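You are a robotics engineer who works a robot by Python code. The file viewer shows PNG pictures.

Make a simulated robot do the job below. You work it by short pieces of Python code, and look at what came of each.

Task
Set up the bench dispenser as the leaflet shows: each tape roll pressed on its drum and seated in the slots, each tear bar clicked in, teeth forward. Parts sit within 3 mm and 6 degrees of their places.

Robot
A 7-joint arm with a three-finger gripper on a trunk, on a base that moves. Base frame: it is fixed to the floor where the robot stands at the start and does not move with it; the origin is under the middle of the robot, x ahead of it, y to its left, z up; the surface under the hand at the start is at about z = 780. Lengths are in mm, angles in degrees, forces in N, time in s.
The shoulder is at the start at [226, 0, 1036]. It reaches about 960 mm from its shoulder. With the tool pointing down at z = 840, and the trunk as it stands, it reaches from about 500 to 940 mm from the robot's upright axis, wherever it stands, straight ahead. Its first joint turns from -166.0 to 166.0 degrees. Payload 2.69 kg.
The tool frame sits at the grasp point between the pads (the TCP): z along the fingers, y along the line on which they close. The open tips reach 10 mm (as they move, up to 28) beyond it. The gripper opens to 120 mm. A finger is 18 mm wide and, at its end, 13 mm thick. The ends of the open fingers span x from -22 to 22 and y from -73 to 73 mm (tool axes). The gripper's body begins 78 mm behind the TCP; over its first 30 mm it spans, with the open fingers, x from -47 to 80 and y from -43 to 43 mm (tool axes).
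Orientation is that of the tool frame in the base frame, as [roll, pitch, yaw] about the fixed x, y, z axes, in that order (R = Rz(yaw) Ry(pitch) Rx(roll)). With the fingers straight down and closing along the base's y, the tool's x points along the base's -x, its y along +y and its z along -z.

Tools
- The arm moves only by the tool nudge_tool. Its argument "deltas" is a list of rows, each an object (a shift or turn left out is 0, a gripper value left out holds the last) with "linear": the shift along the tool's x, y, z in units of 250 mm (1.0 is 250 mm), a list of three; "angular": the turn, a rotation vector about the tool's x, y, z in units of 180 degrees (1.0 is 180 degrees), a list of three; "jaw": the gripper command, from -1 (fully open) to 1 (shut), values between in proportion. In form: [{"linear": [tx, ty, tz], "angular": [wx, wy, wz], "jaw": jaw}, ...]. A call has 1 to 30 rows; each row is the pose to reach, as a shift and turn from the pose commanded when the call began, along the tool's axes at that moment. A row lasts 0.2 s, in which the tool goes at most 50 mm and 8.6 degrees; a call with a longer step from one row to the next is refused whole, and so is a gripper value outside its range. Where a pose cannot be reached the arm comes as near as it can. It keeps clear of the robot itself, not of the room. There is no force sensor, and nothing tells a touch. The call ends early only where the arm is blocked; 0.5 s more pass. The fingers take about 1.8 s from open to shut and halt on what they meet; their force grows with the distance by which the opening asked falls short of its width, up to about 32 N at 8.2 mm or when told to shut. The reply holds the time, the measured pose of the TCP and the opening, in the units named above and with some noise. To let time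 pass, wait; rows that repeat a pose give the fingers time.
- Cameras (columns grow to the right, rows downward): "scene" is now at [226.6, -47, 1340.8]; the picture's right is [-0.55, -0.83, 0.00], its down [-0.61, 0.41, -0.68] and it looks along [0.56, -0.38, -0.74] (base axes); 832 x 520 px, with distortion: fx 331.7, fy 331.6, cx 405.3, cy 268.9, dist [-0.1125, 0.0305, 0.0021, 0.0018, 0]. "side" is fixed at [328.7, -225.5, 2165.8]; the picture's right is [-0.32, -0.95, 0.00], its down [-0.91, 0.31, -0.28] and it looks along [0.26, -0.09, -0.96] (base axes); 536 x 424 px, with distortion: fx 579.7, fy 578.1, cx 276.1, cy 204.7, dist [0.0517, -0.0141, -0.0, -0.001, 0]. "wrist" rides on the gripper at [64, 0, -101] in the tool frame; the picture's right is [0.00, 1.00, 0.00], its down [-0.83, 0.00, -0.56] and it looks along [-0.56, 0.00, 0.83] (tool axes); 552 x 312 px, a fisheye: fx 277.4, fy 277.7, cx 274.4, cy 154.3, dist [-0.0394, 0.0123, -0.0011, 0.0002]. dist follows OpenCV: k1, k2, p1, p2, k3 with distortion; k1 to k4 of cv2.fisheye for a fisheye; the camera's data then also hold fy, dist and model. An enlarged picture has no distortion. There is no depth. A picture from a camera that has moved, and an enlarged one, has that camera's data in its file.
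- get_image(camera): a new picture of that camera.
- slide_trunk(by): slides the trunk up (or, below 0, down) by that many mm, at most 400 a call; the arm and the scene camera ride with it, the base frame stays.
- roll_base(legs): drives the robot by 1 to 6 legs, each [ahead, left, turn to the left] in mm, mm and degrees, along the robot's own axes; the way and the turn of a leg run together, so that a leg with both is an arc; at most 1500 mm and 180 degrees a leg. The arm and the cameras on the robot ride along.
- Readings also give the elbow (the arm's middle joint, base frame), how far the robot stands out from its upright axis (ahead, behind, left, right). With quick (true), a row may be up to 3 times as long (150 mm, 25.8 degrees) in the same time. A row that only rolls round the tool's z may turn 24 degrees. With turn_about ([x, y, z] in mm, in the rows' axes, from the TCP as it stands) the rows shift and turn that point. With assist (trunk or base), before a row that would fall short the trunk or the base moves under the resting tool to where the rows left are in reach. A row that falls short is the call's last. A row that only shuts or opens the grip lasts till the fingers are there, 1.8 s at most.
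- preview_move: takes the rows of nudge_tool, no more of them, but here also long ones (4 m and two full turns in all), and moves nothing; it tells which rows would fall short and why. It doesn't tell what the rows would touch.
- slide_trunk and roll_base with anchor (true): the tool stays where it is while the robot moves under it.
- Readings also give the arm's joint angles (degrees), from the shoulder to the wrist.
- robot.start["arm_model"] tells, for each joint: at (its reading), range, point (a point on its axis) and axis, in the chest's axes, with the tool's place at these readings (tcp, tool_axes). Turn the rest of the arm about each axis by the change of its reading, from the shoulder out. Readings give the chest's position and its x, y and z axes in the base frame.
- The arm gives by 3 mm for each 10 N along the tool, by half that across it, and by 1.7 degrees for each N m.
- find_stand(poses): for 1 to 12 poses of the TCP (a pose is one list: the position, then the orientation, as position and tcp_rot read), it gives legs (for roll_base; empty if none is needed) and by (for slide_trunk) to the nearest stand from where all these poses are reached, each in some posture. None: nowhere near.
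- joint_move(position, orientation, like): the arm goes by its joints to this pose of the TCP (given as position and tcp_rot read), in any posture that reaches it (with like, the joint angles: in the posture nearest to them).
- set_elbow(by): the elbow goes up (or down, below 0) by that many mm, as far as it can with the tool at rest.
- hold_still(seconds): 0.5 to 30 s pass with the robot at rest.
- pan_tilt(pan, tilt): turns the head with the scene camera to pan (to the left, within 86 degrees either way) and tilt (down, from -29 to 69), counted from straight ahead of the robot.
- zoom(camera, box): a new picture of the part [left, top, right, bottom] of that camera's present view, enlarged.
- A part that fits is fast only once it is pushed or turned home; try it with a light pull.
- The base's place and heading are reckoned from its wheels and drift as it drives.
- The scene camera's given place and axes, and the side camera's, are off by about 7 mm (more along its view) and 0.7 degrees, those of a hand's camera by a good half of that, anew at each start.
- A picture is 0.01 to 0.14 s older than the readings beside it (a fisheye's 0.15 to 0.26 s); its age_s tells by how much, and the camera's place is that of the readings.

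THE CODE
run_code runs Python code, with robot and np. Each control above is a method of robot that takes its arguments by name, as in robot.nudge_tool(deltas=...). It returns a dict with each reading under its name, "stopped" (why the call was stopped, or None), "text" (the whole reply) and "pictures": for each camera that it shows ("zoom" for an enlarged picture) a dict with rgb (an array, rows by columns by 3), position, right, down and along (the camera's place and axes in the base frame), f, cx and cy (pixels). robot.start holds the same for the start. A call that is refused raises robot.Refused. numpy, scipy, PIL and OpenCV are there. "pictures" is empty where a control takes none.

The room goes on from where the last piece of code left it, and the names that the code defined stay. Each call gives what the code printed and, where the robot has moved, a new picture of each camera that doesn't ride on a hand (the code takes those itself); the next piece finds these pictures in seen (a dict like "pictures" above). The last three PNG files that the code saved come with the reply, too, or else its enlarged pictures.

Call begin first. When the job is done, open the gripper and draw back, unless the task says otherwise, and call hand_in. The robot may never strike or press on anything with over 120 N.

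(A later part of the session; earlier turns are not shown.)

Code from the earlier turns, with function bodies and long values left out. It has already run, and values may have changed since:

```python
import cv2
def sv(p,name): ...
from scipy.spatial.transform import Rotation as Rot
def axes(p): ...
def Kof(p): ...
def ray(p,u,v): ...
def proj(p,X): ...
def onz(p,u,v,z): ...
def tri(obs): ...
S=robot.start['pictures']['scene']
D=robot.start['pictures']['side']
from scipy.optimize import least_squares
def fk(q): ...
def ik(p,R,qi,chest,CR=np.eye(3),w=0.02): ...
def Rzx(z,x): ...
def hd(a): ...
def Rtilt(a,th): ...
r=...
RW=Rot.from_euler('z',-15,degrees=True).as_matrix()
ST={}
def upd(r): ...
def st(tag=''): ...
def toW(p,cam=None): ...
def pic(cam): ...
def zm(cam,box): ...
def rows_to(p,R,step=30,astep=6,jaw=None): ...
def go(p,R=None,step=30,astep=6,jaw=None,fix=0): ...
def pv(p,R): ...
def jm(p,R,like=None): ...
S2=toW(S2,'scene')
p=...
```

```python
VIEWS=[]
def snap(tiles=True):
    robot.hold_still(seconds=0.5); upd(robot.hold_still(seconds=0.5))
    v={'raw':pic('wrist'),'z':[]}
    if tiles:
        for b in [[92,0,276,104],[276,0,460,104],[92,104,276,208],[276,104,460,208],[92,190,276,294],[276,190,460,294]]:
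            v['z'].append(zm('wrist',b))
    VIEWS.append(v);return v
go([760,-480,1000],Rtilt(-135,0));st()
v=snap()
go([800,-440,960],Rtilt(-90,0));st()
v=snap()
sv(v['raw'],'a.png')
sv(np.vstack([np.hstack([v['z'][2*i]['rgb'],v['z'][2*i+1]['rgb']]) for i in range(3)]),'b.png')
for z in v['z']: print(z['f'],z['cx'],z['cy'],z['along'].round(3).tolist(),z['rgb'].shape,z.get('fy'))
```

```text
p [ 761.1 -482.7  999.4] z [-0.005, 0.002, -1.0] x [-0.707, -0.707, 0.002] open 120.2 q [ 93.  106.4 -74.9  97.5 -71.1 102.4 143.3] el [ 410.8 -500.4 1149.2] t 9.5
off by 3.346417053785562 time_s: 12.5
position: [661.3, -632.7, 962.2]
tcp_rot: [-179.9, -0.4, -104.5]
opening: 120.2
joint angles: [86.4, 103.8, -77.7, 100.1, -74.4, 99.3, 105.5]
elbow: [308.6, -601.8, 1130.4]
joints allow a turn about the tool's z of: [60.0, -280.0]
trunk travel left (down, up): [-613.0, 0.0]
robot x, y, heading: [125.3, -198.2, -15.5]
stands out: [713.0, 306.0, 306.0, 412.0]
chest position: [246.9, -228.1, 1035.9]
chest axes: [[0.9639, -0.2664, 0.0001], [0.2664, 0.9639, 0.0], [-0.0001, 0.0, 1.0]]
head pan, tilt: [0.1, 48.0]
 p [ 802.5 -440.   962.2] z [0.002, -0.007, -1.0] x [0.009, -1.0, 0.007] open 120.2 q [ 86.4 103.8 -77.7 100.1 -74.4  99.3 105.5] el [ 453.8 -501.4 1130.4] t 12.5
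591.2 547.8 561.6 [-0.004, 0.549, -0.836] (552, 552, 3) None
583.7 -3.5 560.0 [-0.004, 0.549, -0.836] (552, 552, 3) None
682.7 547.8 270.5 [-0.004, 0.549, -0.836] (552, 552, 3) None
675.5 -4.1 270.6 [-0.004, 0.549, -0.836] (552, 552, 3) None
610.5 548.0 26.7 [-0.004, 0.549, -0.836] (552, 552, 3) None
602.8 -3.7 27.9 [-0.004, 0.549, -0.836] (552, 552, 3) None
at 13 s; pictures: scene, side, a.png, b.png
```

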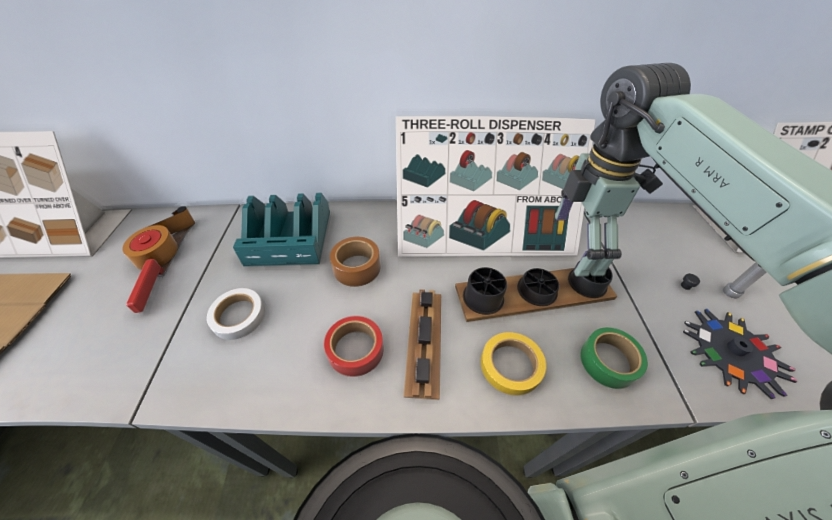

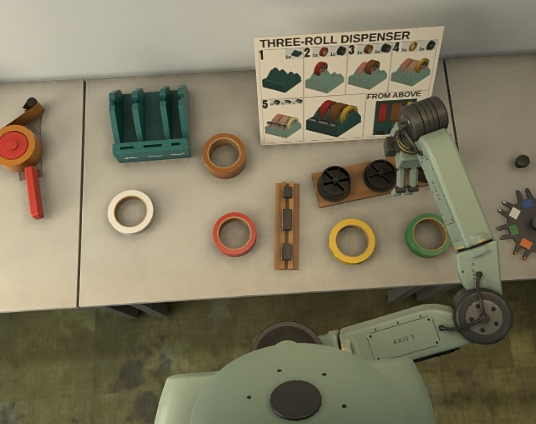

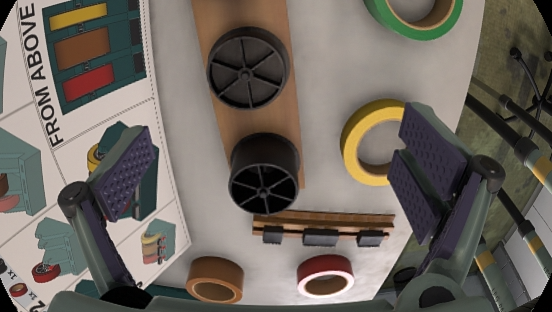

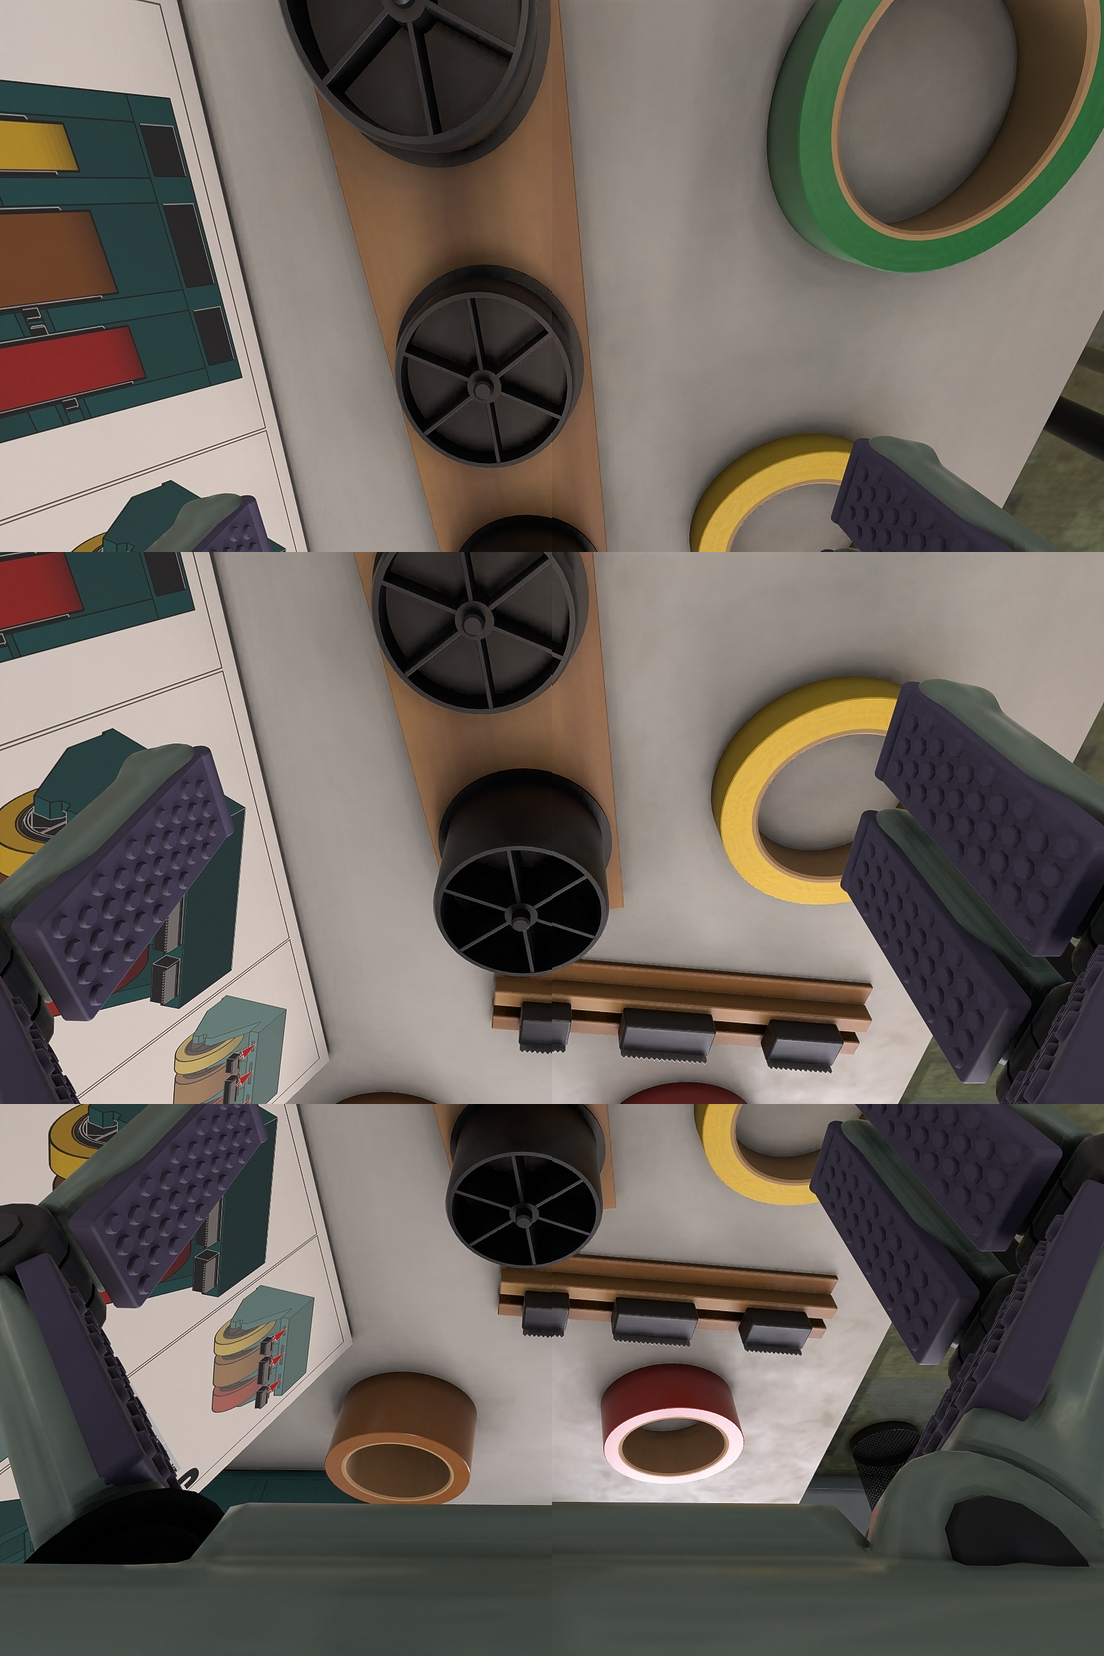

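```python
for p,a,th in [([820,-420,950],-30,0),([830,-430,940],30,10),([820,-430,950],90,0),([800,-400,960],135,0),([800,-330,950],175,0),([790,-230,930],-165,-15)]:
    go(p,Rtilt(a,th),astep=8,fix=1);v=snap();st()
sv(np.vstack([np.hstack([VIEWS[2+2*i]['raw']['rgb'],VIEWS[3+2*i]['raw']['rgb']]) for i in range(3)]),'b.png')
```

```text
off by 3.0917999640615665 time_s: 16.2
position: [686.3, -617.0, 949.8]
tcp_rot: [179.8, 0.3, -45.0]
opening: 120.2
joint angles: [82.1, 101.9, -78.1, 98.7, -76.1, 100.0, 48.7]
elbow: [331.3, -606.3, 1115.0]
joints allow a turn about the tool's z of: [120.0, -220.0]
trunk travel left (down, up): [-613.0, 0.0]
robot x, y, heading: [125.3, -198.2, -15.5]
stands out: [735.0, 306.0, 306.0, 409.0]
chest position: [247.1, -228.2, 1035.8]
chest axes: [[0.9639, -0.2664, -0.0002], [0.2664, 0.9639, 0.0], [0.0002, 0.0, 1.0]]
head pan, tilt: [0.1, 48.0]
 p [ 822.2 -418.5  949.8] z [-0.005, -0.001, -1.0] x [0.865, -0.502, -0.003] open 120.2 q [ 82.2 101.9 -78.1  98.8 -76.1 100.   48.7] el [ 476.4 -500.9 1117.1] t 17.2
 p [ 830.4 -431.4  939.3] z [0.145, 0.093, -0.985] x [0.854, 0.491, 0.172] open 120.2 q [ 86.   93.7 -73.1 100.5 -80.2  96.3 -13.6] el [ 455.3 -512.7 1069.5] t 20.9
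 p [ 818.1 -430.9  949.6] z [-0.0, -0.002, -1.0] x [-0.0, 1.0, -0.002] open 120.2 q [ 83.3 102.  -78.4  98.6 -76.4  99.5 -72.9] el [ 470.  -502.3 1118. ] t 24.4
 p [ 801.3 -400.9  960.4] z [0.001, 0.004, -1.0] x [-0.706, 0.708, 0.002] open 120.2 q [  84.6  102.   -75.7  104.2  -74.5  100.5 -112.9] el [ 461.2 -501.2 1121.1] t 27.7
 p [ 798.  -331.4  949.3] z [0.005, -0.0, -1.0] x [-0.996, 0.092, -0.005] open 120.2 q [  80.9  102.1  -75.2  111.8  -73.4   98.6 -141.4] el [ 487.3 -499.5 1119.9] t 31.0
 p [ 790.7 -229.   928.5] z [0.256, 0.071, -0.964] x [-0.933, -0.245, -0.266] open 120.2 q [  80.9   96.9  -72.2  130.5  -82.    86.3 -143.6] el [ 483.5 -505.3 1091.7] t 33.8
at 34 s; pictures: scene, side, b.png
```

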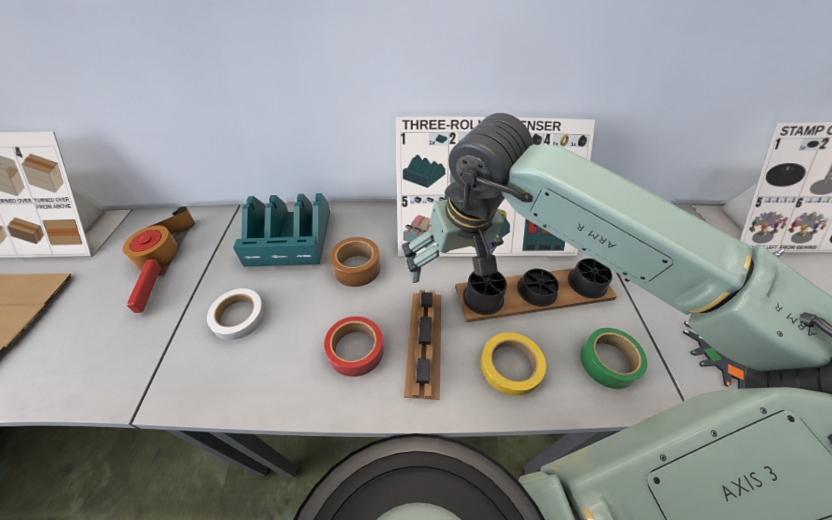

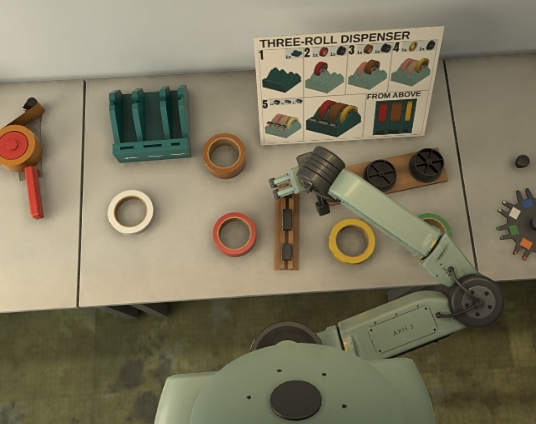

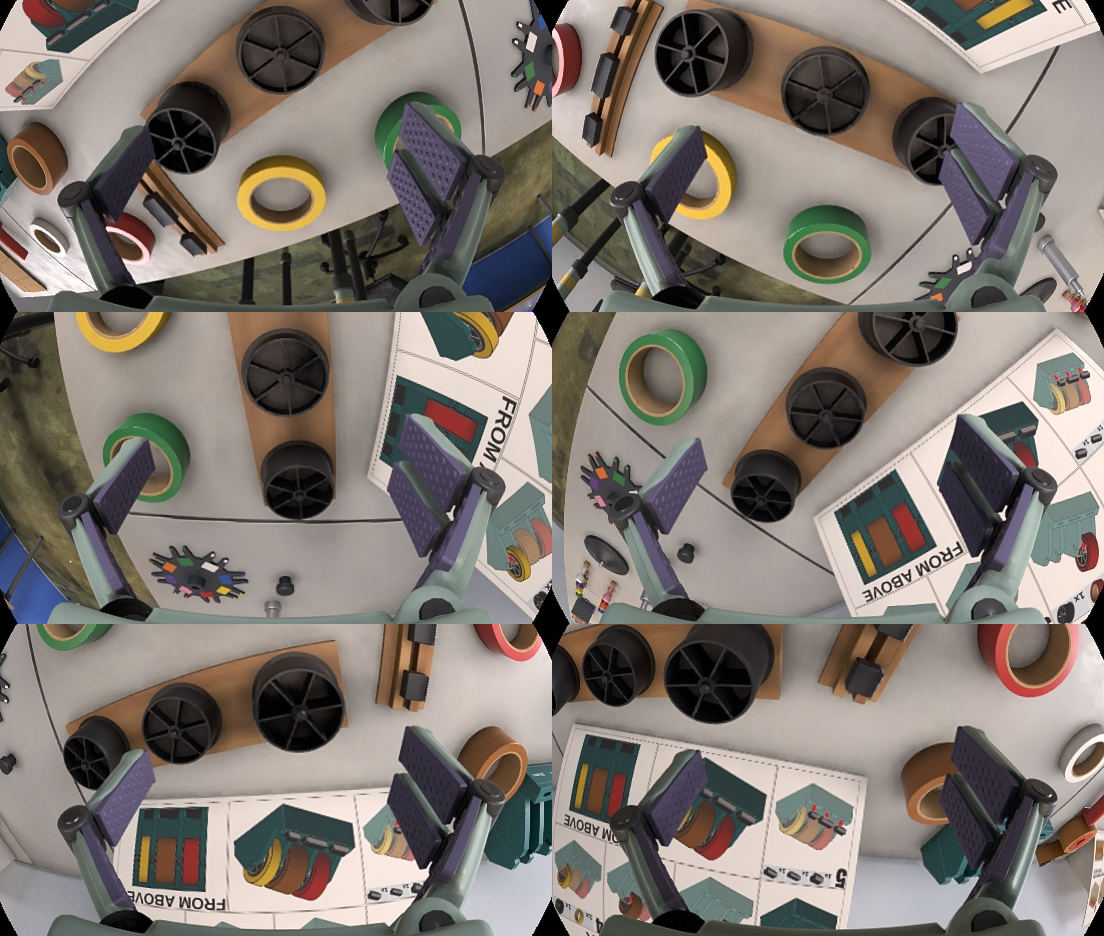

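```python
CAL={'wrist':np.zeros(6),'scene':np.zeros(6)}
def cal(p,c=None):
    c=CAL.get(p['cam'],np.zeros(6)) if c is None else c
    A=axes(p);u,s,vt=np.linalg.svd(A);A=u@vt
    B=A@Rot.from_rotvec(np.radians(c[3:6])).as_matrix()
    q=dict(p);q['position']=p['position']+A@c[:3];q['right'],q['down'],q['along']=B.T;q['cam']=None
    return q
def ortho(p,O,ex,ey,w,h,res):
    p=cal(p);nx,ny=int(w/res),int(h/res)
    gx,gy=np.meshgrid((np.arange(nx)-(nx-1)/2)*res,(np.arange(ny)-(ny-1)/2)*res)
    X=np.array(O,float)+gx[...,None]*np.array(ex,float)+gy[...,None]*np.array(ey,float)
    Xf=X.reshape(-1,3);c=(Xf-p['position'])@axes(p)
    if p.get('dist') is None: uv=np.c_[c[:,0]/c[:,2]*p['f']+p['cx'],c[:,1]/c[:,2]*p['f']+p['cy']]
    else: uv=proj(p,Xf)
    uv[c[:,2]<5]=-100
    uv=uv.reshape(ny,nx,2).astype(np.float32)
    im=cv2.remap(p['rgb'],uv[...,0],uv[...,1],cv2.INTER_LINEAR)
    H,W=p['rgb'].shape[:2]
    m=(uv[...,0]>=0)&(uv[...,0]<=W-1)&(uv[...,1]>=0)&(uv[...,1]<=H-1)
    return im,m
def orthoV(v,*a):
    out=None
    for z in v['z']:
        im,m=ortho(z,*a)
        if out is None: out=im*0;M=m&False
        out[m&~M]=im[m&~M];M|=m
    return out,M
def gam(im,g=0.6): return (255*(im/255.)**g).astype(np.uint8)
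def grid(ims,nc):
    ims=list(ims)
    while len(ims)%nc: ims.append(ims[0]*0)
    return np.vstack([np.hstack(ims[i:i+nc]) for i in range(0,len(ims),nc)])
V=VIEWS
print(tri([(V[1]['raw'],245,73),(V[2]['raw'],280,55),(V[3]['raw'],823-552,97),(V[4]['raw'],286,380-312),(V[5]['raw'],825-552,415-312),(V[6]['raw'],179,730-624)]))
print(tri([(V[1]['raw'],263,192),(V[2]['raw'],181,143),(V[3]['raw'],687-552,52),(V[6]['raw'],299,713-624),(V[7]['raw'],706-552,690-624)]))
print(tri([(V[4]['raw'],299,497-312),(V[5]['raw'],761-552,499-312),(V[6]['raw'],86,763-624)]))
print(tri([(V[1]['raw'],191,245),(V[2]['raw'],54,110),(V[7]['raw'],868-552,776-624)]))
print(tri([(V[3]['raw'],980-552,71),(V[4]['raw'],367,481-312),(V[5]['raw'],814-552,514-312),(V[7]['raw'],575-552,724-624)]))
print(tri([(toW(S,'scene'),349,92),(S2,396,117),(toW(D),254,37)]))
```

```text
(array([ 828.5, -429.2,  820.2]), array([0.6, 0.6, 1.7, 4. , 0.9, 5.5]))
(array([ 813.1, -312.9,  846.6]), array([1. , 3.7, 0.8, 1. , 2.6]))
(array([ 845.5, -547.7,  832.4]), array([4.3, 1.3, 3. ]))
(array([ 935.9, -138.6,  786.6]), array([3. , 2.3, 0.9]))
(array([ 936.9, -561.8,  780.6]), array([1.2, 8. , 4.3, 4. ]))
(array([1080.5, -133.3, 1058. ]), array([5.5, 8.7, 3.6]))
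at 34 s; pictures: none, as the robot has not moved
```

```python
ey=np.array([1080-936,0,1058-785.]);ey/=np.linalg.norm(ey)
LO=np.array([936,-350,785.])+ey*100
ims=[orthoV(v,LO,[0,-1,0],-ey,460,220,0.9)[0] for v in V]
sv(grid(ims,2),'a.png')
ims=[gam(orthoV(v,[829,-430,826],[0,-1,0],[-1,0,0],380,160,0.7)[0]) for v in V]
sv(grid(ims,2),'b.png')
```

```text
at 34 s; pictures: a.png, b.png
```

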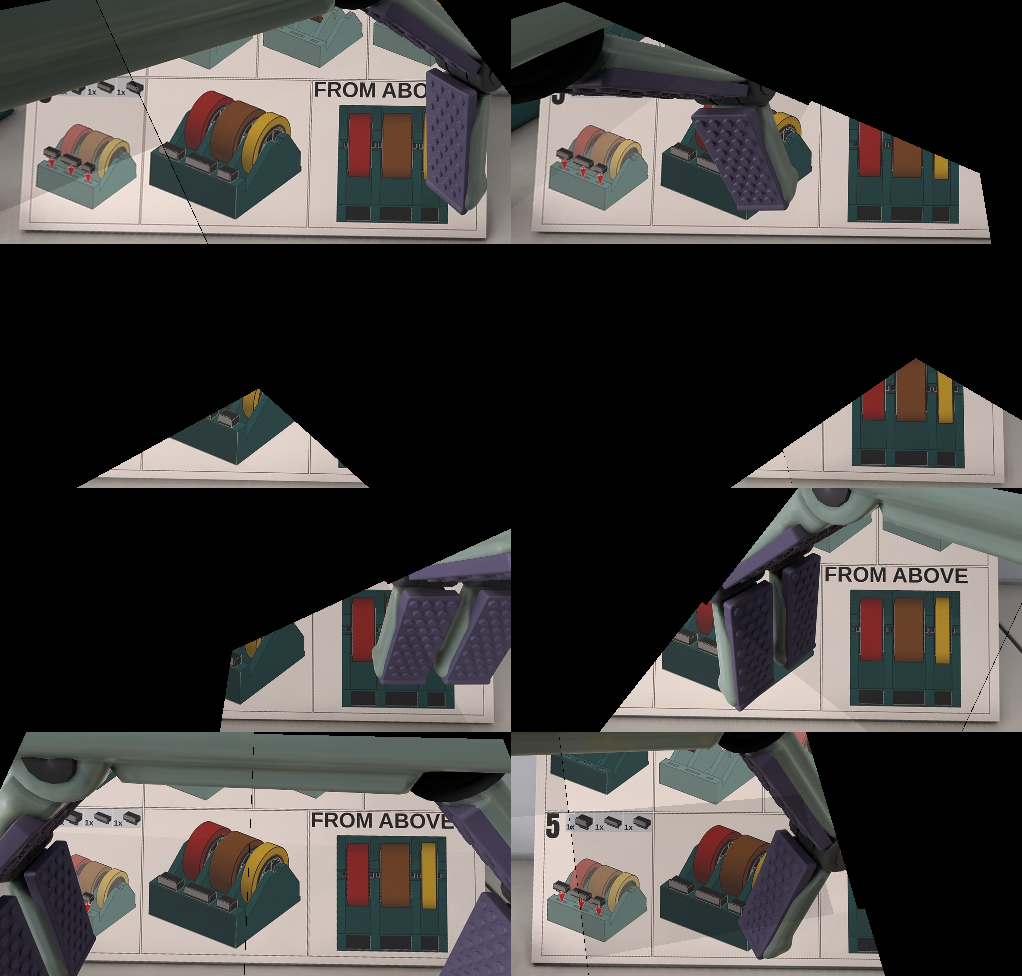

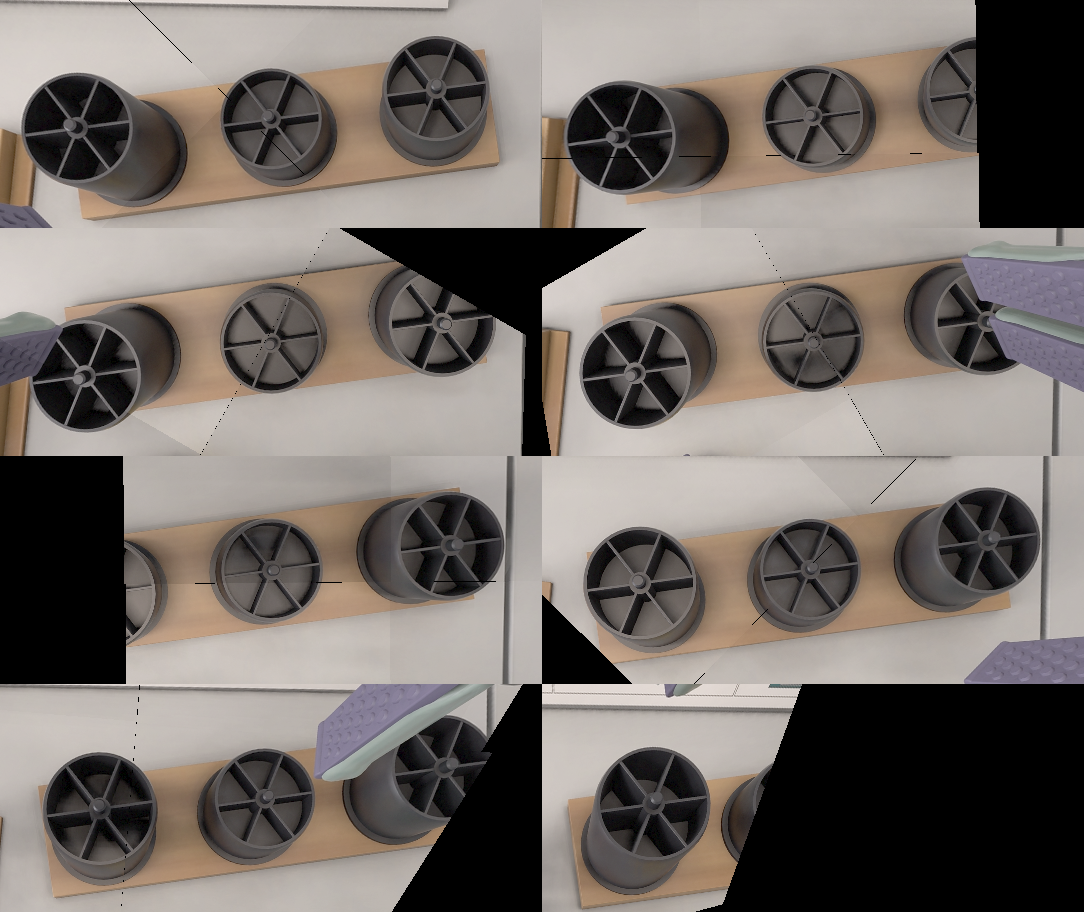

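```python
from scipy.ndimage import map_coordinates, gaussian_filter
from scipy.optimize import minimize
EX=np.array([0,-1.,0]);EY=np.array([-1.,0,0])
def gray(im): return cv2.cvtColor(im,cv2.COLOR_RGB2GRAY).astype(float)
def grads(im,s):
    g=gray(gam(im));return gaussian_filter(g,s,order=(0,1)),gaussian_filter(g,s,order=(1,0))
im,m=orthoV(V[3],[829,-430,821],EX,EY,90,90,0.1);sv(gam(im),'a.png')
im,m=orthoV(V[6],[813,-313,846],EX,EY,90,90,0.1);sv(gam(im),'b.png')
```

```text
at 34 s; pictures: a.png, b.png
```

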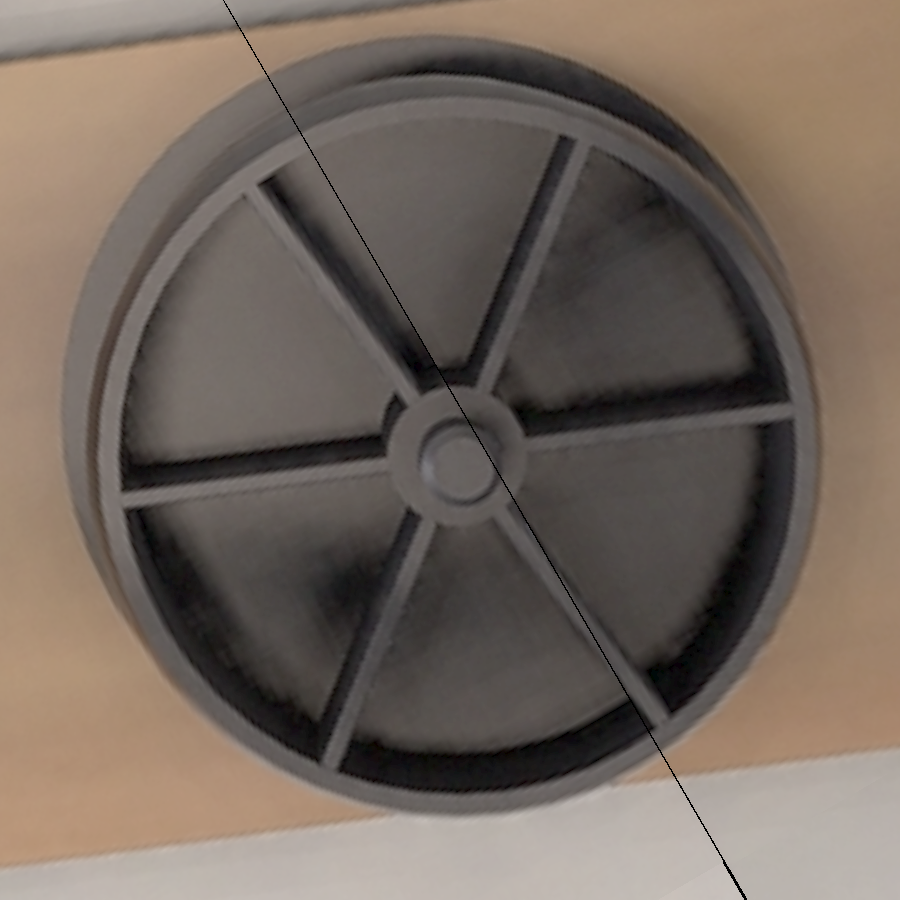

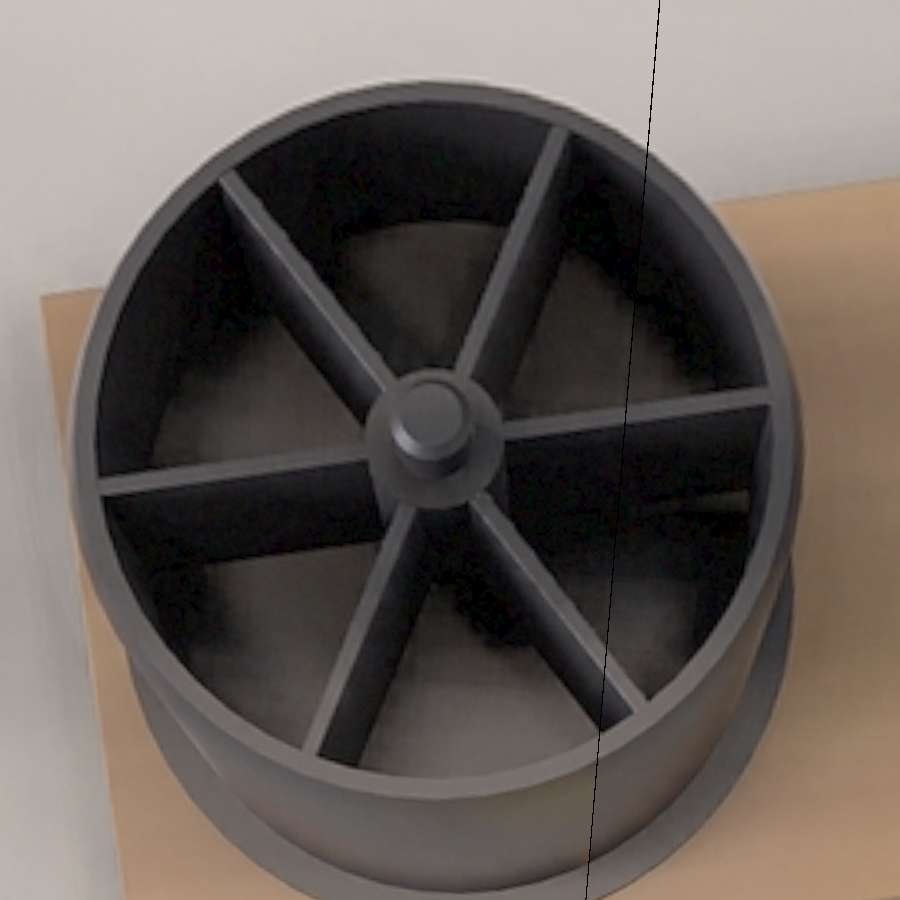

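```python
def ortho(p,O,ex,ey,w,h,res):
    p=cal(p);nx,ny=int(round(w/res)),int(round(h/res))
    gx,gy=np.meshgrid((np.arange(nx)-(nx-1)/2)*res,(np.arange(ny)-(ny-1)/2)*res)
    X=np.array(O,float)+gx[...,None]*np.array(ex,float)+gy[...,None]*np.array(ey,float)
    Xf=X.reshape(-1,3);c=(Xf-p['position'])@axes(p)
    if p.get('dist') is None: uv=np.c_[c[:,0]/c[:,2]*p['f']+p['cx'],c[:,1]/c[:,2]*p['f']+p['cy']]
    else: uv=proj(p,Xf)
    uv[c[:,2]<5]=-100
    uv=uv.reshape(ny,nx,2).astype(np.float32)
    im=cv2.remap(p['rgb'],uv[...,0],uv[...,1],cv2.INTER_CUBIC,borderMode=cv2.BORDER_REPLICATE)
    H,W=p['rgb'].shape[:2]
    m=(uv[...,0]>=-.6)&(uv[...,0]<=W-.4)&(uv[...,1]>=-.6)&(uv[...,1]<=H-.4)
    im[~m]=0
    return im,m
def drumT():
    P=[];N=[]
    for a in np.arange(0,360,3.):
        if min(a%60,60-a%60)<5: continue
        d=hd(a)[:2];P.append(33.9*d);N.append(d)
    for a in range(0,360,60):
        d=hd(a)[:2];n=hd(a+90)[:2]
        for r in np.arange(10,32,1.5):
            for s in (1,-1): P.append(r*d+s*.9*n);N.append(-s*n)
    return np.array(P),np.array(N)
TP,TN=drumT()
def fitdrum(im,res,search=7):
    def sc(x,G):
        Rm=np.array([[np.cos(x[3]/30),-np.sin(x[3]/30)],[np.sin(x[3]/30),np.cos(x[3]/30)]])
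        P=(TP@Rm.T*(1+x[2]/34)+x[:2])/res+(np.array(im.shape[1::-1])-1)/2;N=TN@Rm.T
        g=map_coordinates(G[0],P.T[::-1],order=1)*N[:,0]+map_coordinates(G[1],P.T[::-1],order=1)*N[:,1]
        return -np.mean(np.tanh(g/6))
    G=grads(im,0.7/res)
    best=min(((sc(np.array([x,y,0,-4.03]),G),x,y) for x in np.arange(-search,search+.1,.7) for y in np.arange(-search,search+.1,.7)))
    x=np.array([best[1],best[2],0,-4.03])
    for s in (0.6,0.3):
        G=grads(im,s/res);o=minimize(sc,x,args=(G,),method='Nelder-Mead',options={'initial_simplex':np.vstack([x,x+np.eye(4)*.4]),'xatol':.005});x=o.x
    return x,-o.fun
DR={'d48':np.array([813,-313,844.]),'d24':np.array([829,-430,820.]),'d36':np.array([845,-548,832.])}
def camdir(p,X):
    q=cal(p);d=(X-q['position'])@axes(q);return d/np.linalg.norm(d)
def collect_drums(views):
    O=[]
    for k,c in DR.items():
        for i in views:
            v=V[i];im,m=orthoV(v,c,EX,EY,90,90,0.2)
            if m.mean()<0.8: continue
            x,s=fitdrum(im,0.2)
            print(k,i,x.round(2).tolist(),round(s,2))
            if s>0.3: O.append((k,v['raw'],camdir(v['raw'],c+x[0]*EX+x[1]*EY),i))
    return O
OD=collect_drums(range(8))
LP={}
for j,(u,w) in enumerate([(-165,40),(-160,65),(-70,25),(-70,60),(-20,10),(-20,60),(30,40),(85,-30),(135,-30),(90,25),(130,25),(90,75),(135,75),(165,75),(-170,-30),(0,-30)]):
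    LP['L%d'%j]=LO+u*EX-w*ey
def collect_leaf(views,ref):
    O=[]
    for k,c in LP.items():
        T,m=ortho(ref,c,EX,-ey,36,36,0.3)
        if m.mean()<1: continue
        for i in views:
            v=V[i];im,m=orthoV(v,c,EX,-ey,72,72,0.3)
            r=cv2.matchTemplate(cv2.GaussianBlur(im,(0,0),1.5),T,cv2.TM_CCOEFF_NORMED);_,mx,_,(x,y)=cv2.minMaxLoc(r)
            if mx<0.85 or min(x,y)<1 or max(x,y)>r.shape[0]-2: continue
            dx=.5*(r[y,x-1]-r[y,x+1])/(r[y,x-1]-2*r[y,x]+r[y,x+1]);dy=.5*(r[y-1,x]-r[y+1,x])/(r[y-1,x]-2*r[y,x]+r[y+1,x])
            off=(np.array([x+dx,y+dy])-(r.shape[0]-1)/2)*.3
            O.append((k,v['raw'],camdir(v['raw'],c+off[0]*EX-off[1]*ey),i))
    return O
go([700,-480,1000],Rtilt(135,0))
LZ=zm('scene',[390,165,600,262])
OL=collect_leaf(range(8),LZ);print(len(OL),[(o[0],o[3]) for o in OL])
```

```text
d48 0 [-3.15, 0.73, 0.23, -3.93] 0.99
d48 1 [-2.38, 1.21, 0.02, -4.06] 1.0
d48 2 [-0.89, 2.1, -0.08, -4.2] 0.92
d48 3 [0.9, 0.59, -0.19, -4.11] 0.94
d48 5 [-0.37, -1.8, 0.38, -4.14] 0.87
d48 6 [-1.72, -1.64, 0.3, -4.19] 0.92
d48 7 [-1.07, -0.06, -0.17, -4.2] 0.92
d24 0 [-2.06, 1.14, 0.05, -4.02] 0.86
d24 1 [-1.82, 1.13, 0.11, -4.16] 0.81
d24 2 [-0.48, 1.73, 0.16, -4.12] 0.73
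d24 3 [0.74, 0.55, 0.03, -3.96] 0.79
d24 4 [2.18, -0.05, 0.37, -4.06] 0.8
d24 5 [0.01, -2.05, 0.16, -4.05] 0.83
d24 6 [-1.61, -1.79, 0.04, -4.11] 0.84
d36 0 [-2.68, 1.26, -0.04, -4.03] 0.9
d36 3 [-0.02, 1.2, -0.13, -3.67] 0.5
d36 4 [2.76, -0.38, 0.49, -4.02] 0.92
d36 5 [-0.86, -2.21, 0.05, -4.03] 0.92
off by 3.9710563548370166 time_s: 36.4
position: [555.0, -647.3, 999.7]
tcp_rot: [-179.6, -0.1, 120.4]
opening: 120.2
joint angles: [101.9, 104.8, -71.0, 106.1, -70.0, 103.7, -126.9]
elbow: [215.0, -576.3, 1142.2]
joints allow a turn about the tool's z of: [50.0, -40.0]
trunk travel left (down, up): [-613.0, 0.0]
robot x, y, heading: [125.3, -198.2, -15.5]
stands out: [605.0, 306.0, 306.0, 414.0]
chest position: [248.6, -226.8, 1036.5]
chest axes: [[0.9639, -0.2663, -0.0001], [0.2663, 0.9639, 0.0], [0.0001, 0.0, 1.0]]
head pan, tilt: [0.1, 48.0]
65 [('L0', 1), ('L0', 7), ('L1', 0), ('L1', 1), ('L1', 7), ('L2', 0), ('L2', 1), ('L2', 6), ('L2', 7), ('L3', 0), ('L3', 1), ('L3', 5), ('L3', 6), ('L3', 7), ('L4', 0), ('L4', 6), ('L5', 0), ('L5', 1), ('L5', 2), ('L5', 6), ('L5', 7), ('L6', 0), ('L6', 3), ('L6', 4), ('L6', 5), ('L6', 6), ('L7', 0), ('L7', 5), ('L7', 6), ('L8', 0), ('L8', 5), ('L8', 6), ('L9', 0), ('L9', 1), ('L9', 4), ('L9', 5), ('L9', 6), ('L9', 7), ('L10', 0), ('L10', 1), ('L10', 3), ('L10', 5), ('L10', 6), ('L11', 0), ('L11', 1), ('L11', 3), ('L11', 4), ('L11', 5), ('L11', 6), ('L11', 7), ('L12', 0), ('L12', 1), ('L12', 3), ('L12', 4), ('L12', 5), ('L12', 6), ('L13', 0), ('L13', 1), ('L13', 3), ('L13', 4), ('L13', 5), ('L13', 6), ('L14', 7), ('L15', 0), ('L15', 6)]
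at 36 s; pictures: scene, side, 120_zoom.png
```

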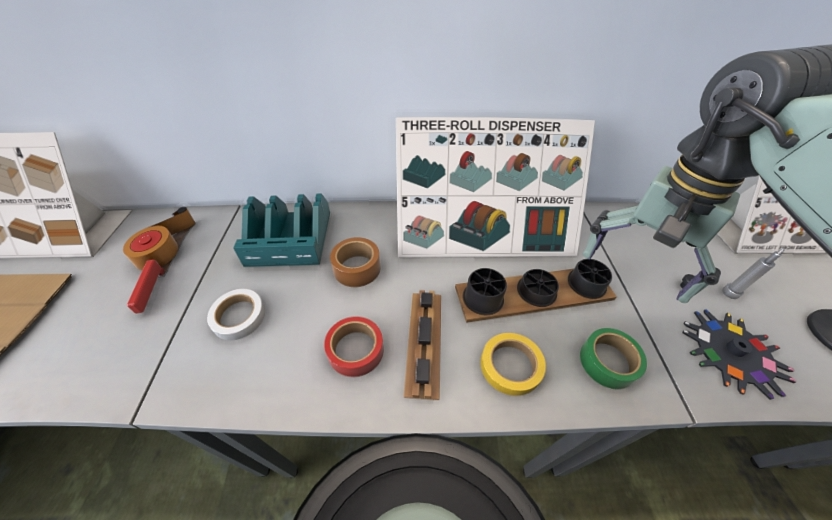

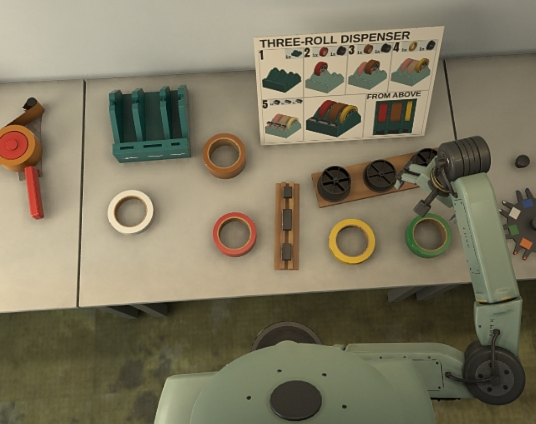

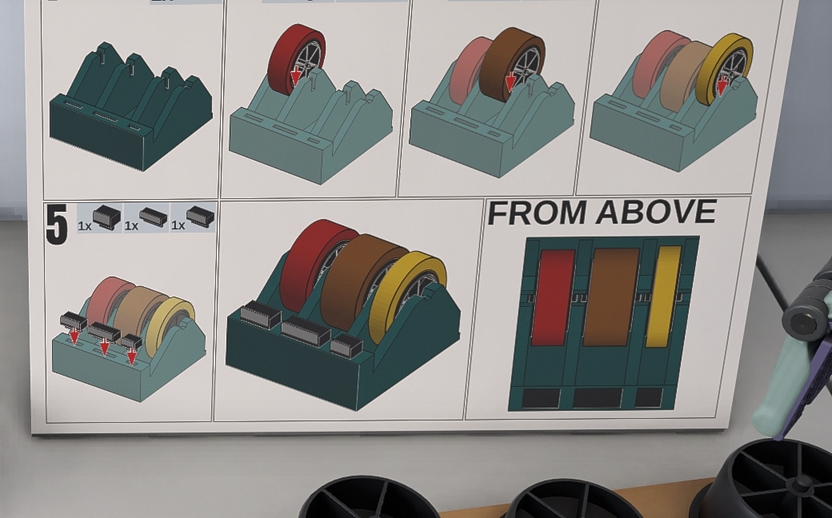

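```python
def BA(O,P0,perview=None):
    keys=[k for k in P0 if sum(o[0]==k for o in O)>=2];O=[o for o in O if o[0] in keys]
    vs=sorted(set(o[3] for o in O))
    def res(x):
        c=x[:6];P=dict(zip(keys,x[6:6+3*len(keys)].reshape(-1,3)));out=[];cache={}
        dv=x[6+3*len(keys):].reshape(-1,6)
        for k,p,d,i in O:
            if i not in cache:
                q=cal(p,c);o,A=q['position'],axes(q)
                if perview:
                    e=dv[vs.index(i)];Re=Rot.from_rotvec(np.radians(e[3:])).as_matrix();o=p['tp']+e[:3]+Re@(o-p['tp']);A=Re@A
                cache[i]=(o,A)
            o,A=cache[i];w=A@d;r=P[k]-o;out.append((r-w*(r@w))/0.2)
        pr=np.r_[c[:3]/4,c[3:]/.4]
        if perview: pr=np.r_[pr,(dv/np.array([perview[0]]*3+[perview[1]]*3)).ravel()]
        return np.r_[np.ravel(out),pr]
    x0=np.r_[CAL['wrist'],np.ravel([P0[k] for k in keys]),np.zeros(6*len(vs) if perview else 0)]
    s=least_squares(res,x0,loss='soft_l1',f_scale=2)
    r=np.linalg.norm(s.fun[:3*len(O)].reshape(-1,3),axis=1)*.2
    C=np.linalg.inv(s.jac.T@s.jac)
    print('cal',s.x[:6].round(2).tolist(),'sd',np.sqrt(np.diag(C))[:6].round(2).tolist(),'rms',np.sqrt(np.mean(r**2)).round(3),'max',r.max().round(2))
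    print({i:round(float(np.mean([a for a,o in zip(r,O) if o[3]==i])),2) for i in vs})
    if perview: print(s.x[6+3*len(keys):].reshape(-1,6).round(2).tolist())
    return s.x[:6],dict(zip(keys,s.x[6:6+3*len(keys)].reshape(-1,3)))
c,P=BA(OD+OL,{**DR,**LP});print({k:P[k] for k in DR})
c2,P2=BA(OD+OL,{**DR,**LP},(0.4,0.08));print({k:P2[k] for k in DR})
for v in V:
    p=v['raw'];print(p['tR'].T@(p['position']-p['tp']),Rot.from_matrix(p['tR'].T@axes(p)).as_euler('xyz',degrees=True).round(2).tolist())
```

```text
cal [1.84, -4.72, 3.15, -0.14, -0.64, -0.03] sd [0.24, 0.41, 0.6, 0.04, 0.05, 0.04] rms 2.565 max 18.45
{0: 0.72, 1: 0.96, 2: 0.18, 3: 3.3, 4: 1.17, 5: 0.31, 6: 0.43, 7: 2.94}
{'d48': array([ 813.1, -311.9,  838.8]), 'd24': array([ 829. , -429.8,  814.5]), 'd36': array([ 844.5, -547.8,  826.5])}
cal [0.94, -2.47, 1.61, -0.03, -0.44, -0.11] sd [0.43, 1.16, 1.71, 0.07, 0.12, 0.16] rms 2.571 max 18.88
{0: 0.37, 1: 0.83, 2: 0.09, 3: 2.49, 4: 0.11, 5: 0.1, 6: 0.13, 7: 2.62}
[[0.91, 0.2, -0.16, 0.01, -0.01, 0.14], [-0.32, -0.05, -0.03, 0.01, 0.0, -0.09], [-0.05, -0.25, -0.03, -0.03, -0.0, -0.02], [-0.43, -0.2, 0.65, -0.11, 0.02, 0.12], [0.55, 0.71, -0.72, 0.15, -0.03, 0.01], [-0.41, 0.21, -0.05, -0.05, 0.04, -0.01], [-0.29, -0.45, -0.18, -0.05, 0.02, -0.11], [0.33, -0.05, 0.62, 0.02, -0.07, -0.04]]
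{'d48': array([ 812.7, -312.7,  842.5]), 'd24': array([ 828.7, -429.7,  818.3]), 'd36': array([ 844.5, -546.5,  830.7])}
[  65.3   -0.4 -101.4] [-33.71, 0.01, 89.75]
[  62.6    0.8 -101. ] [-33.71, -0.06, 89.68]
[  65.1    1.  -102.3] [-33.83, -0.05, 89.73]
[  64.9    0.3 -101.2] [-33.76, 0.1, 89.92]
[  64.3    0.3 -103.2] [-33.86, -0.02, 89.72]
[  63.3    0.3 -101.9] [-33.77, -0.11, 89.63]
[  61.5    1.  -101.6] [-33.73, -0.07, 89.58]
[  64.1   -1.8 -100. ] [-33.65, 0.03, 89.61]
at 36 s; pictures: none, as the robot has not moved
```

```python
def resid(o,c,P):
    k,p,d,i=o;q=cal(p,c);w=axes(q)@d;r=P[k]-q['position'];return np.linalg.norm(r-w*(r@w))
O=[o for o in OD+OL if o[0] in P]
print([(o[0],o[3],round(resid(o,c,P),1)) for o in O if resid(o,c,P)>0.8])
O=[o for o in O if resid(o,c,P)<2.5]
c,P=BA(O,P);print({k:P[k] for k in DR})
print([(o[0],o[3],round(resid(o,c,P),1)) for o in O if o[0] in P and resid(o,c,P)>0.5])
c2,P2=BA(O,P,(0.4,0.08));print({k:P2[k] for k in DR})
```

```text
[('d48', 3, np.float64(1.3)), ('d48', 7, np.float64(0.9)), ('d24', 3, np.float64(1.4)), ('d24', 4, np.float64(1.2)), ('d36', 3, np.float64(1.5)), ('d36', 4, np.float64(1.6)), ('L0', 1, np.float64(0.9)), ('L0', 7, np.float64(1.0)), ('L1', 0, np.float64(1.5)), ('L1', 1, np.float64(2.8)), ('L1', 7, np.float64(7.4)), ('L2', 7, np.float64(1.4)), ('L3', 0, np.float64(3.4)), ('L3', 1, np.float64(4.5)), ('L3', 6, np.float64(1.1)), ('L3', 7, np.float64(6.8)), ('L5', 7, np.float64(0.9)), ('L6', 3, np.float64(18.5)), ('L6', 4, np.float64(0.9)), ('L9', 0, np.float64(0.9)), ('L9', 7, np.float64(4.3)), ('L10', 1, np.float64(0.8)), ('L11', 3, np.float64(1.1)), ('L11', 4, np.float64(1.1)), ('L11', 7, np.float64(0.8)), ('L12', 3, np.float64(1.0)), ('L12', 4, np.float64(1.5)), ('L13', 0, np.float64(0.8)), ('L13',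 3, np.float64(1.0)), ('L13', 4, np.float64(1.5))]
cal [2.07, -4.71, 3.36, -0.09, -0.66, -0.02] sd [0.26, 0.43, 0.64, 0.04, 0.05, 0.05] rms 0.693 max 1.6
{0: 0.5, 1: 0.42, 2: 0.17, 3: 1.1, 4: 1.2, 5: 0.31, 6: 0.34, 7: 0.99}
{'d48': array([ 813.1, -311.8,  838.2]), 'd24': array([ 828.9, -429.8,  813.9]), 'd36': array([ 844.6, -547.8,  825.9])}
[('d48', 3, np.float64(1.4)), ('d48', 5, np.float64(0.6)), ('d48', 7, np.float64(0.8)), ('d24', 0, np.float64(0.7)), ('d24', 3, np.float64(1.4)), ('d24', 4, np.float64(1.1)), ('d36', 0, np.float64(0.8)), ('d36', 3, np.float64(1.4)), ('d36', 4, np.float64(1.6)), ('d36', 5, np.float64(0.7)), ('L0', 1, np.float64(0.9)), ('L0', 7, np.float64(1.0)), ('L2', 1, np.float64(0.6)), ('L2', 6, np.float64(0.5)), ('L2', 7, np.float64(1.3)), ('L5', 1, np.float64(0.5)), ('L5', 7, np.float64(0.9)), ('L6', 4, np.float64(0.8)), ('L6', 6, np.float64(0.6)), ('L8', 0, np.float64(0.6)), ('L9', 0, np.float64(0.7)), ('L9', 4, np.float64(0.9)), ('L10', 0, np.float64(0.6)), ('L10', 1, np.float64(0.9)), ('L10', 3, np.float64(0.5)), ('L10', 6, np.float64(0.5)), ('L11', 0, np.float64(0.6)), ('L11', 3, np.float64(1.1)), ('L11', 4, np.float64(1.0)), ('L11', 7, np.float64(0.9)), ('L12', 0, np.float64(0.8)), ('L12', 3, np.float64(0.9)), ('L12', 4, np.float64(1.5)), ('L13', 0, np.float64(0.8)), ('L13', 3, np.float64(0.9)), ('L13', 4, np.float64(1.5))]
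cal [1.14, -2.24, 0.88, 0.02, -0.45, -0.08] sd [0.43, 1.14, 1.7, 0.07, 0.12, 0.15] rms 0.137 max 0.75
{0: 0.07, 1: 0.17, 2: 0.06, 3: 0.15, 4: 0.1, 5: 0.07, 6: 0.09, 7: 0.1}
[[0.71, 0.14, -0.04, -0.04, -0.05, 0.07], [-0.02, -0.17, -0.01, -0.02, 0.06, -0.06], [0.03, -0.16, -0.12, -0.03, -0.0, -0.02], [-0.38, -0.4, 0.43, -0.04, 0.03, 0.08], [0.38, 0.59, -0.9, 0.1, -0.01, 0.03], [-0.57, 0.0, 0.02, -0.02, 0.04, -0.01], [-0.28, -0.37, -0.16, -0.02, 0.01, -0.1], [0.19, 0.47, 0.71, 0.02, -0.1, 0.0]]
{'d48': array([ 812.8, -312.3,  842.1]), 'd24': array([ 828.8, -429.8,  817.7]), 'd36': array([ 844.6, -547.2,  830.1])}
at 36 s; pictures: none, as the robot has not moved
```

```python
CAL['wrist']=c2.copy()
PTS=dict(P2)
for k in DR: DR[k]=P2[k]
CMD={}
def jm(p,R,like=None):
    kw={} if like is None else {'like':[float(x) for x in like]}
    r=upd(robot.joint_move(position=(RW@np.array(p,float)).tolist(),orientation=Rot.from_matrix(RW@R).as_euler('xyz',degrees=True).tolist(),**kw))
    CMD['p']=np.array(p,float);CMD['R']=R.copy();return r
def rows_to(p,R,step=30,astep=6,jaw=None):
    dp=CMD['R'].T@(np.array(p,float)-CMD['p']);rv=Rot.from_matrix(CMD['R'].T@R).as_rotvec(degrees=True)
    n=int(max(1,np.ceil(np.linalg.norm(dp)/step),np.ceil(np.linalg.norm(rv)/astep)))
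    out=[]
    for i in range(1,n+1):
        d={'linear':(dp*i/n/250).tolist(),'angular':(rv*i/n/180).tolist()}
        if jaw is not None:d['jaw']=jaw
        out.append(d)
    return out
def send(rows,**kw):
    r=upd(robot.nudge_tool(deltas=rows,**kw))
    if r.get('stopped'): print(r['text']);raise RuntimeError('stopped')
    l=rows[-1];CMD['p']=CMD['p']+CMD['R']@np.array(l.get('linear',[0,0,0]))*250;CMD['R']=CMD['R']@Rot.from_rotvec(np.array(l.get('angular',[0,0,0]))*np.pi).as_matrix()
    return r
def go(p,R=None,step=30,astep=6,jaw=None):
    R=CMD['R'] if R is None else R
    while True:
        rows=rows_to(p,R,step,astep,jaw);r=send(rows[:30])
        if len(rows)<=30:break
    e=np.linalg.norm(ST['p']-p)
    if e>5: print('off by',ST['p']-p,r['text'])
    return r
def err(): return np.r_[ST['p']-CMD['p'],Rot.from_matrix(ST['R']@CMD['R'].T).as_rotvec(degrees=True)].round(2).tolist()
def toW(p,cam=None):
    q=dict(p)
    for k in ['position','right','down','along']: q[k]=RW.T@np.array(p[k],float)
    q['tp']=ST['p'].copy();q['tR']=ST['R'].copy();q['cam']=cam;q['cp']=CMD['p'].copy();q['cR']=CMD['R'].copy();q['q']=ST['q'].copy();q['chest']=ST['chest'].copy()
    return q
go_R=Rtilt(150,0)
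jm([790,-400,960],go_R,like=ST['q']);st();print(err())
i0=len(V)
for d in [[0,0,0],[1,0,0],[2,0,0],[5,0,0],[20,0,0],[0,0,0],[0,20,0],[0,0,0],[0,0,-20],[0,0,0]]:
    go(np.array([790,-400,960.])+d);v=snap();p=v['raw']
    print(d,'tcp',err(),'cam',(p['position']-CMD['p']-CMD['R']@[64,0,-101]).round(2).tolist(),'chest',ST['chest'])
```

```text
p [ 789.3 -401.2  959.9] z [0.001, 0.005, -1.0] x [-0.865, 0.502, 0.002] open 120.2 q [  86.6  102.9  -76.   106.2  -73.4   99.3 -127.8] el [ 450.  -501.  1123.3] t 37.6
[-0.67, -1.18, -0.1, 0.31, -0.06, -0.1]
[0, 0, 0] tcp [-0.53, -0.93, -0.3, 0.05, 0.09, -0.0] cam [-1.2, -2.1, 1.6] chest [ 298.7 -154.8 1036.5]
[1, 0, 0] tcp [0.23, -0.56, 0.1, 0.05, 0.09, -0.0] cam [0.57, -1.98, 0.3] chest [ 298.7 -154.8 1036.5]
[2, 0, 0] tcp [-0.33, -0.24, 0.0, 0.04, -0.14, 0.1] cam [-0.25, -1.1, 1.0] chest [ 298.7 -154.8 1036.5]
[5, 0, 0] tcp [0.26, 0.62, 0.4, 0.04, -0.14, 0.1] cam [0.13, -0.2, -0.1] chest [ 298.7 -154.8 1036.5]
[20, 0, 0] tcp [-1.39, 0.68, -0.5, 0.09, -0.05, -0.0] cam [-1.42, -1.35, 0.6] chest [ 298.7 -154.8 1036.5]
[0, 0, 0] tcp [-0.22, -0.95, -0.8, 0.09, -0.05, -0.0] cam [-0.34, -1.04, 0.1] chest [ 298.7 -154.8 1036.5]
[0, 20, 0] tcp [-1.71, -1.06, 0.3, 0.09, -0.05, -0.0] cam [-0.27, -1.97, 1.6] chest [ 298.7 -154.8 1036.5]
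[0, 0, 0] tcp [-1.57, -1.31, 1.0, 0.09, -0.05, -0.1] cam [-0.37, -0.53, 1.3] chest [ 298.7 -154.8 1036.5]
[0, 0, -20] tcp [-1.83, -3.04, 0.8, 0.09, -0.05, -0.1] cam [-0.7, -2.79, 0.9] chest [ 298.7 -154.8 1036.5]
[0, 0, 0] tcp [-0.09, -2.57, 0.0, 0.09, -0.05, -0.1] cam [-0.95, -3.79, 0.9] chest [ 298.7 -154.8 1036.5]
at 53 s; pictures: scene, side, 220_zoom.png, 221_zoom.png, 222_zoom.png
```

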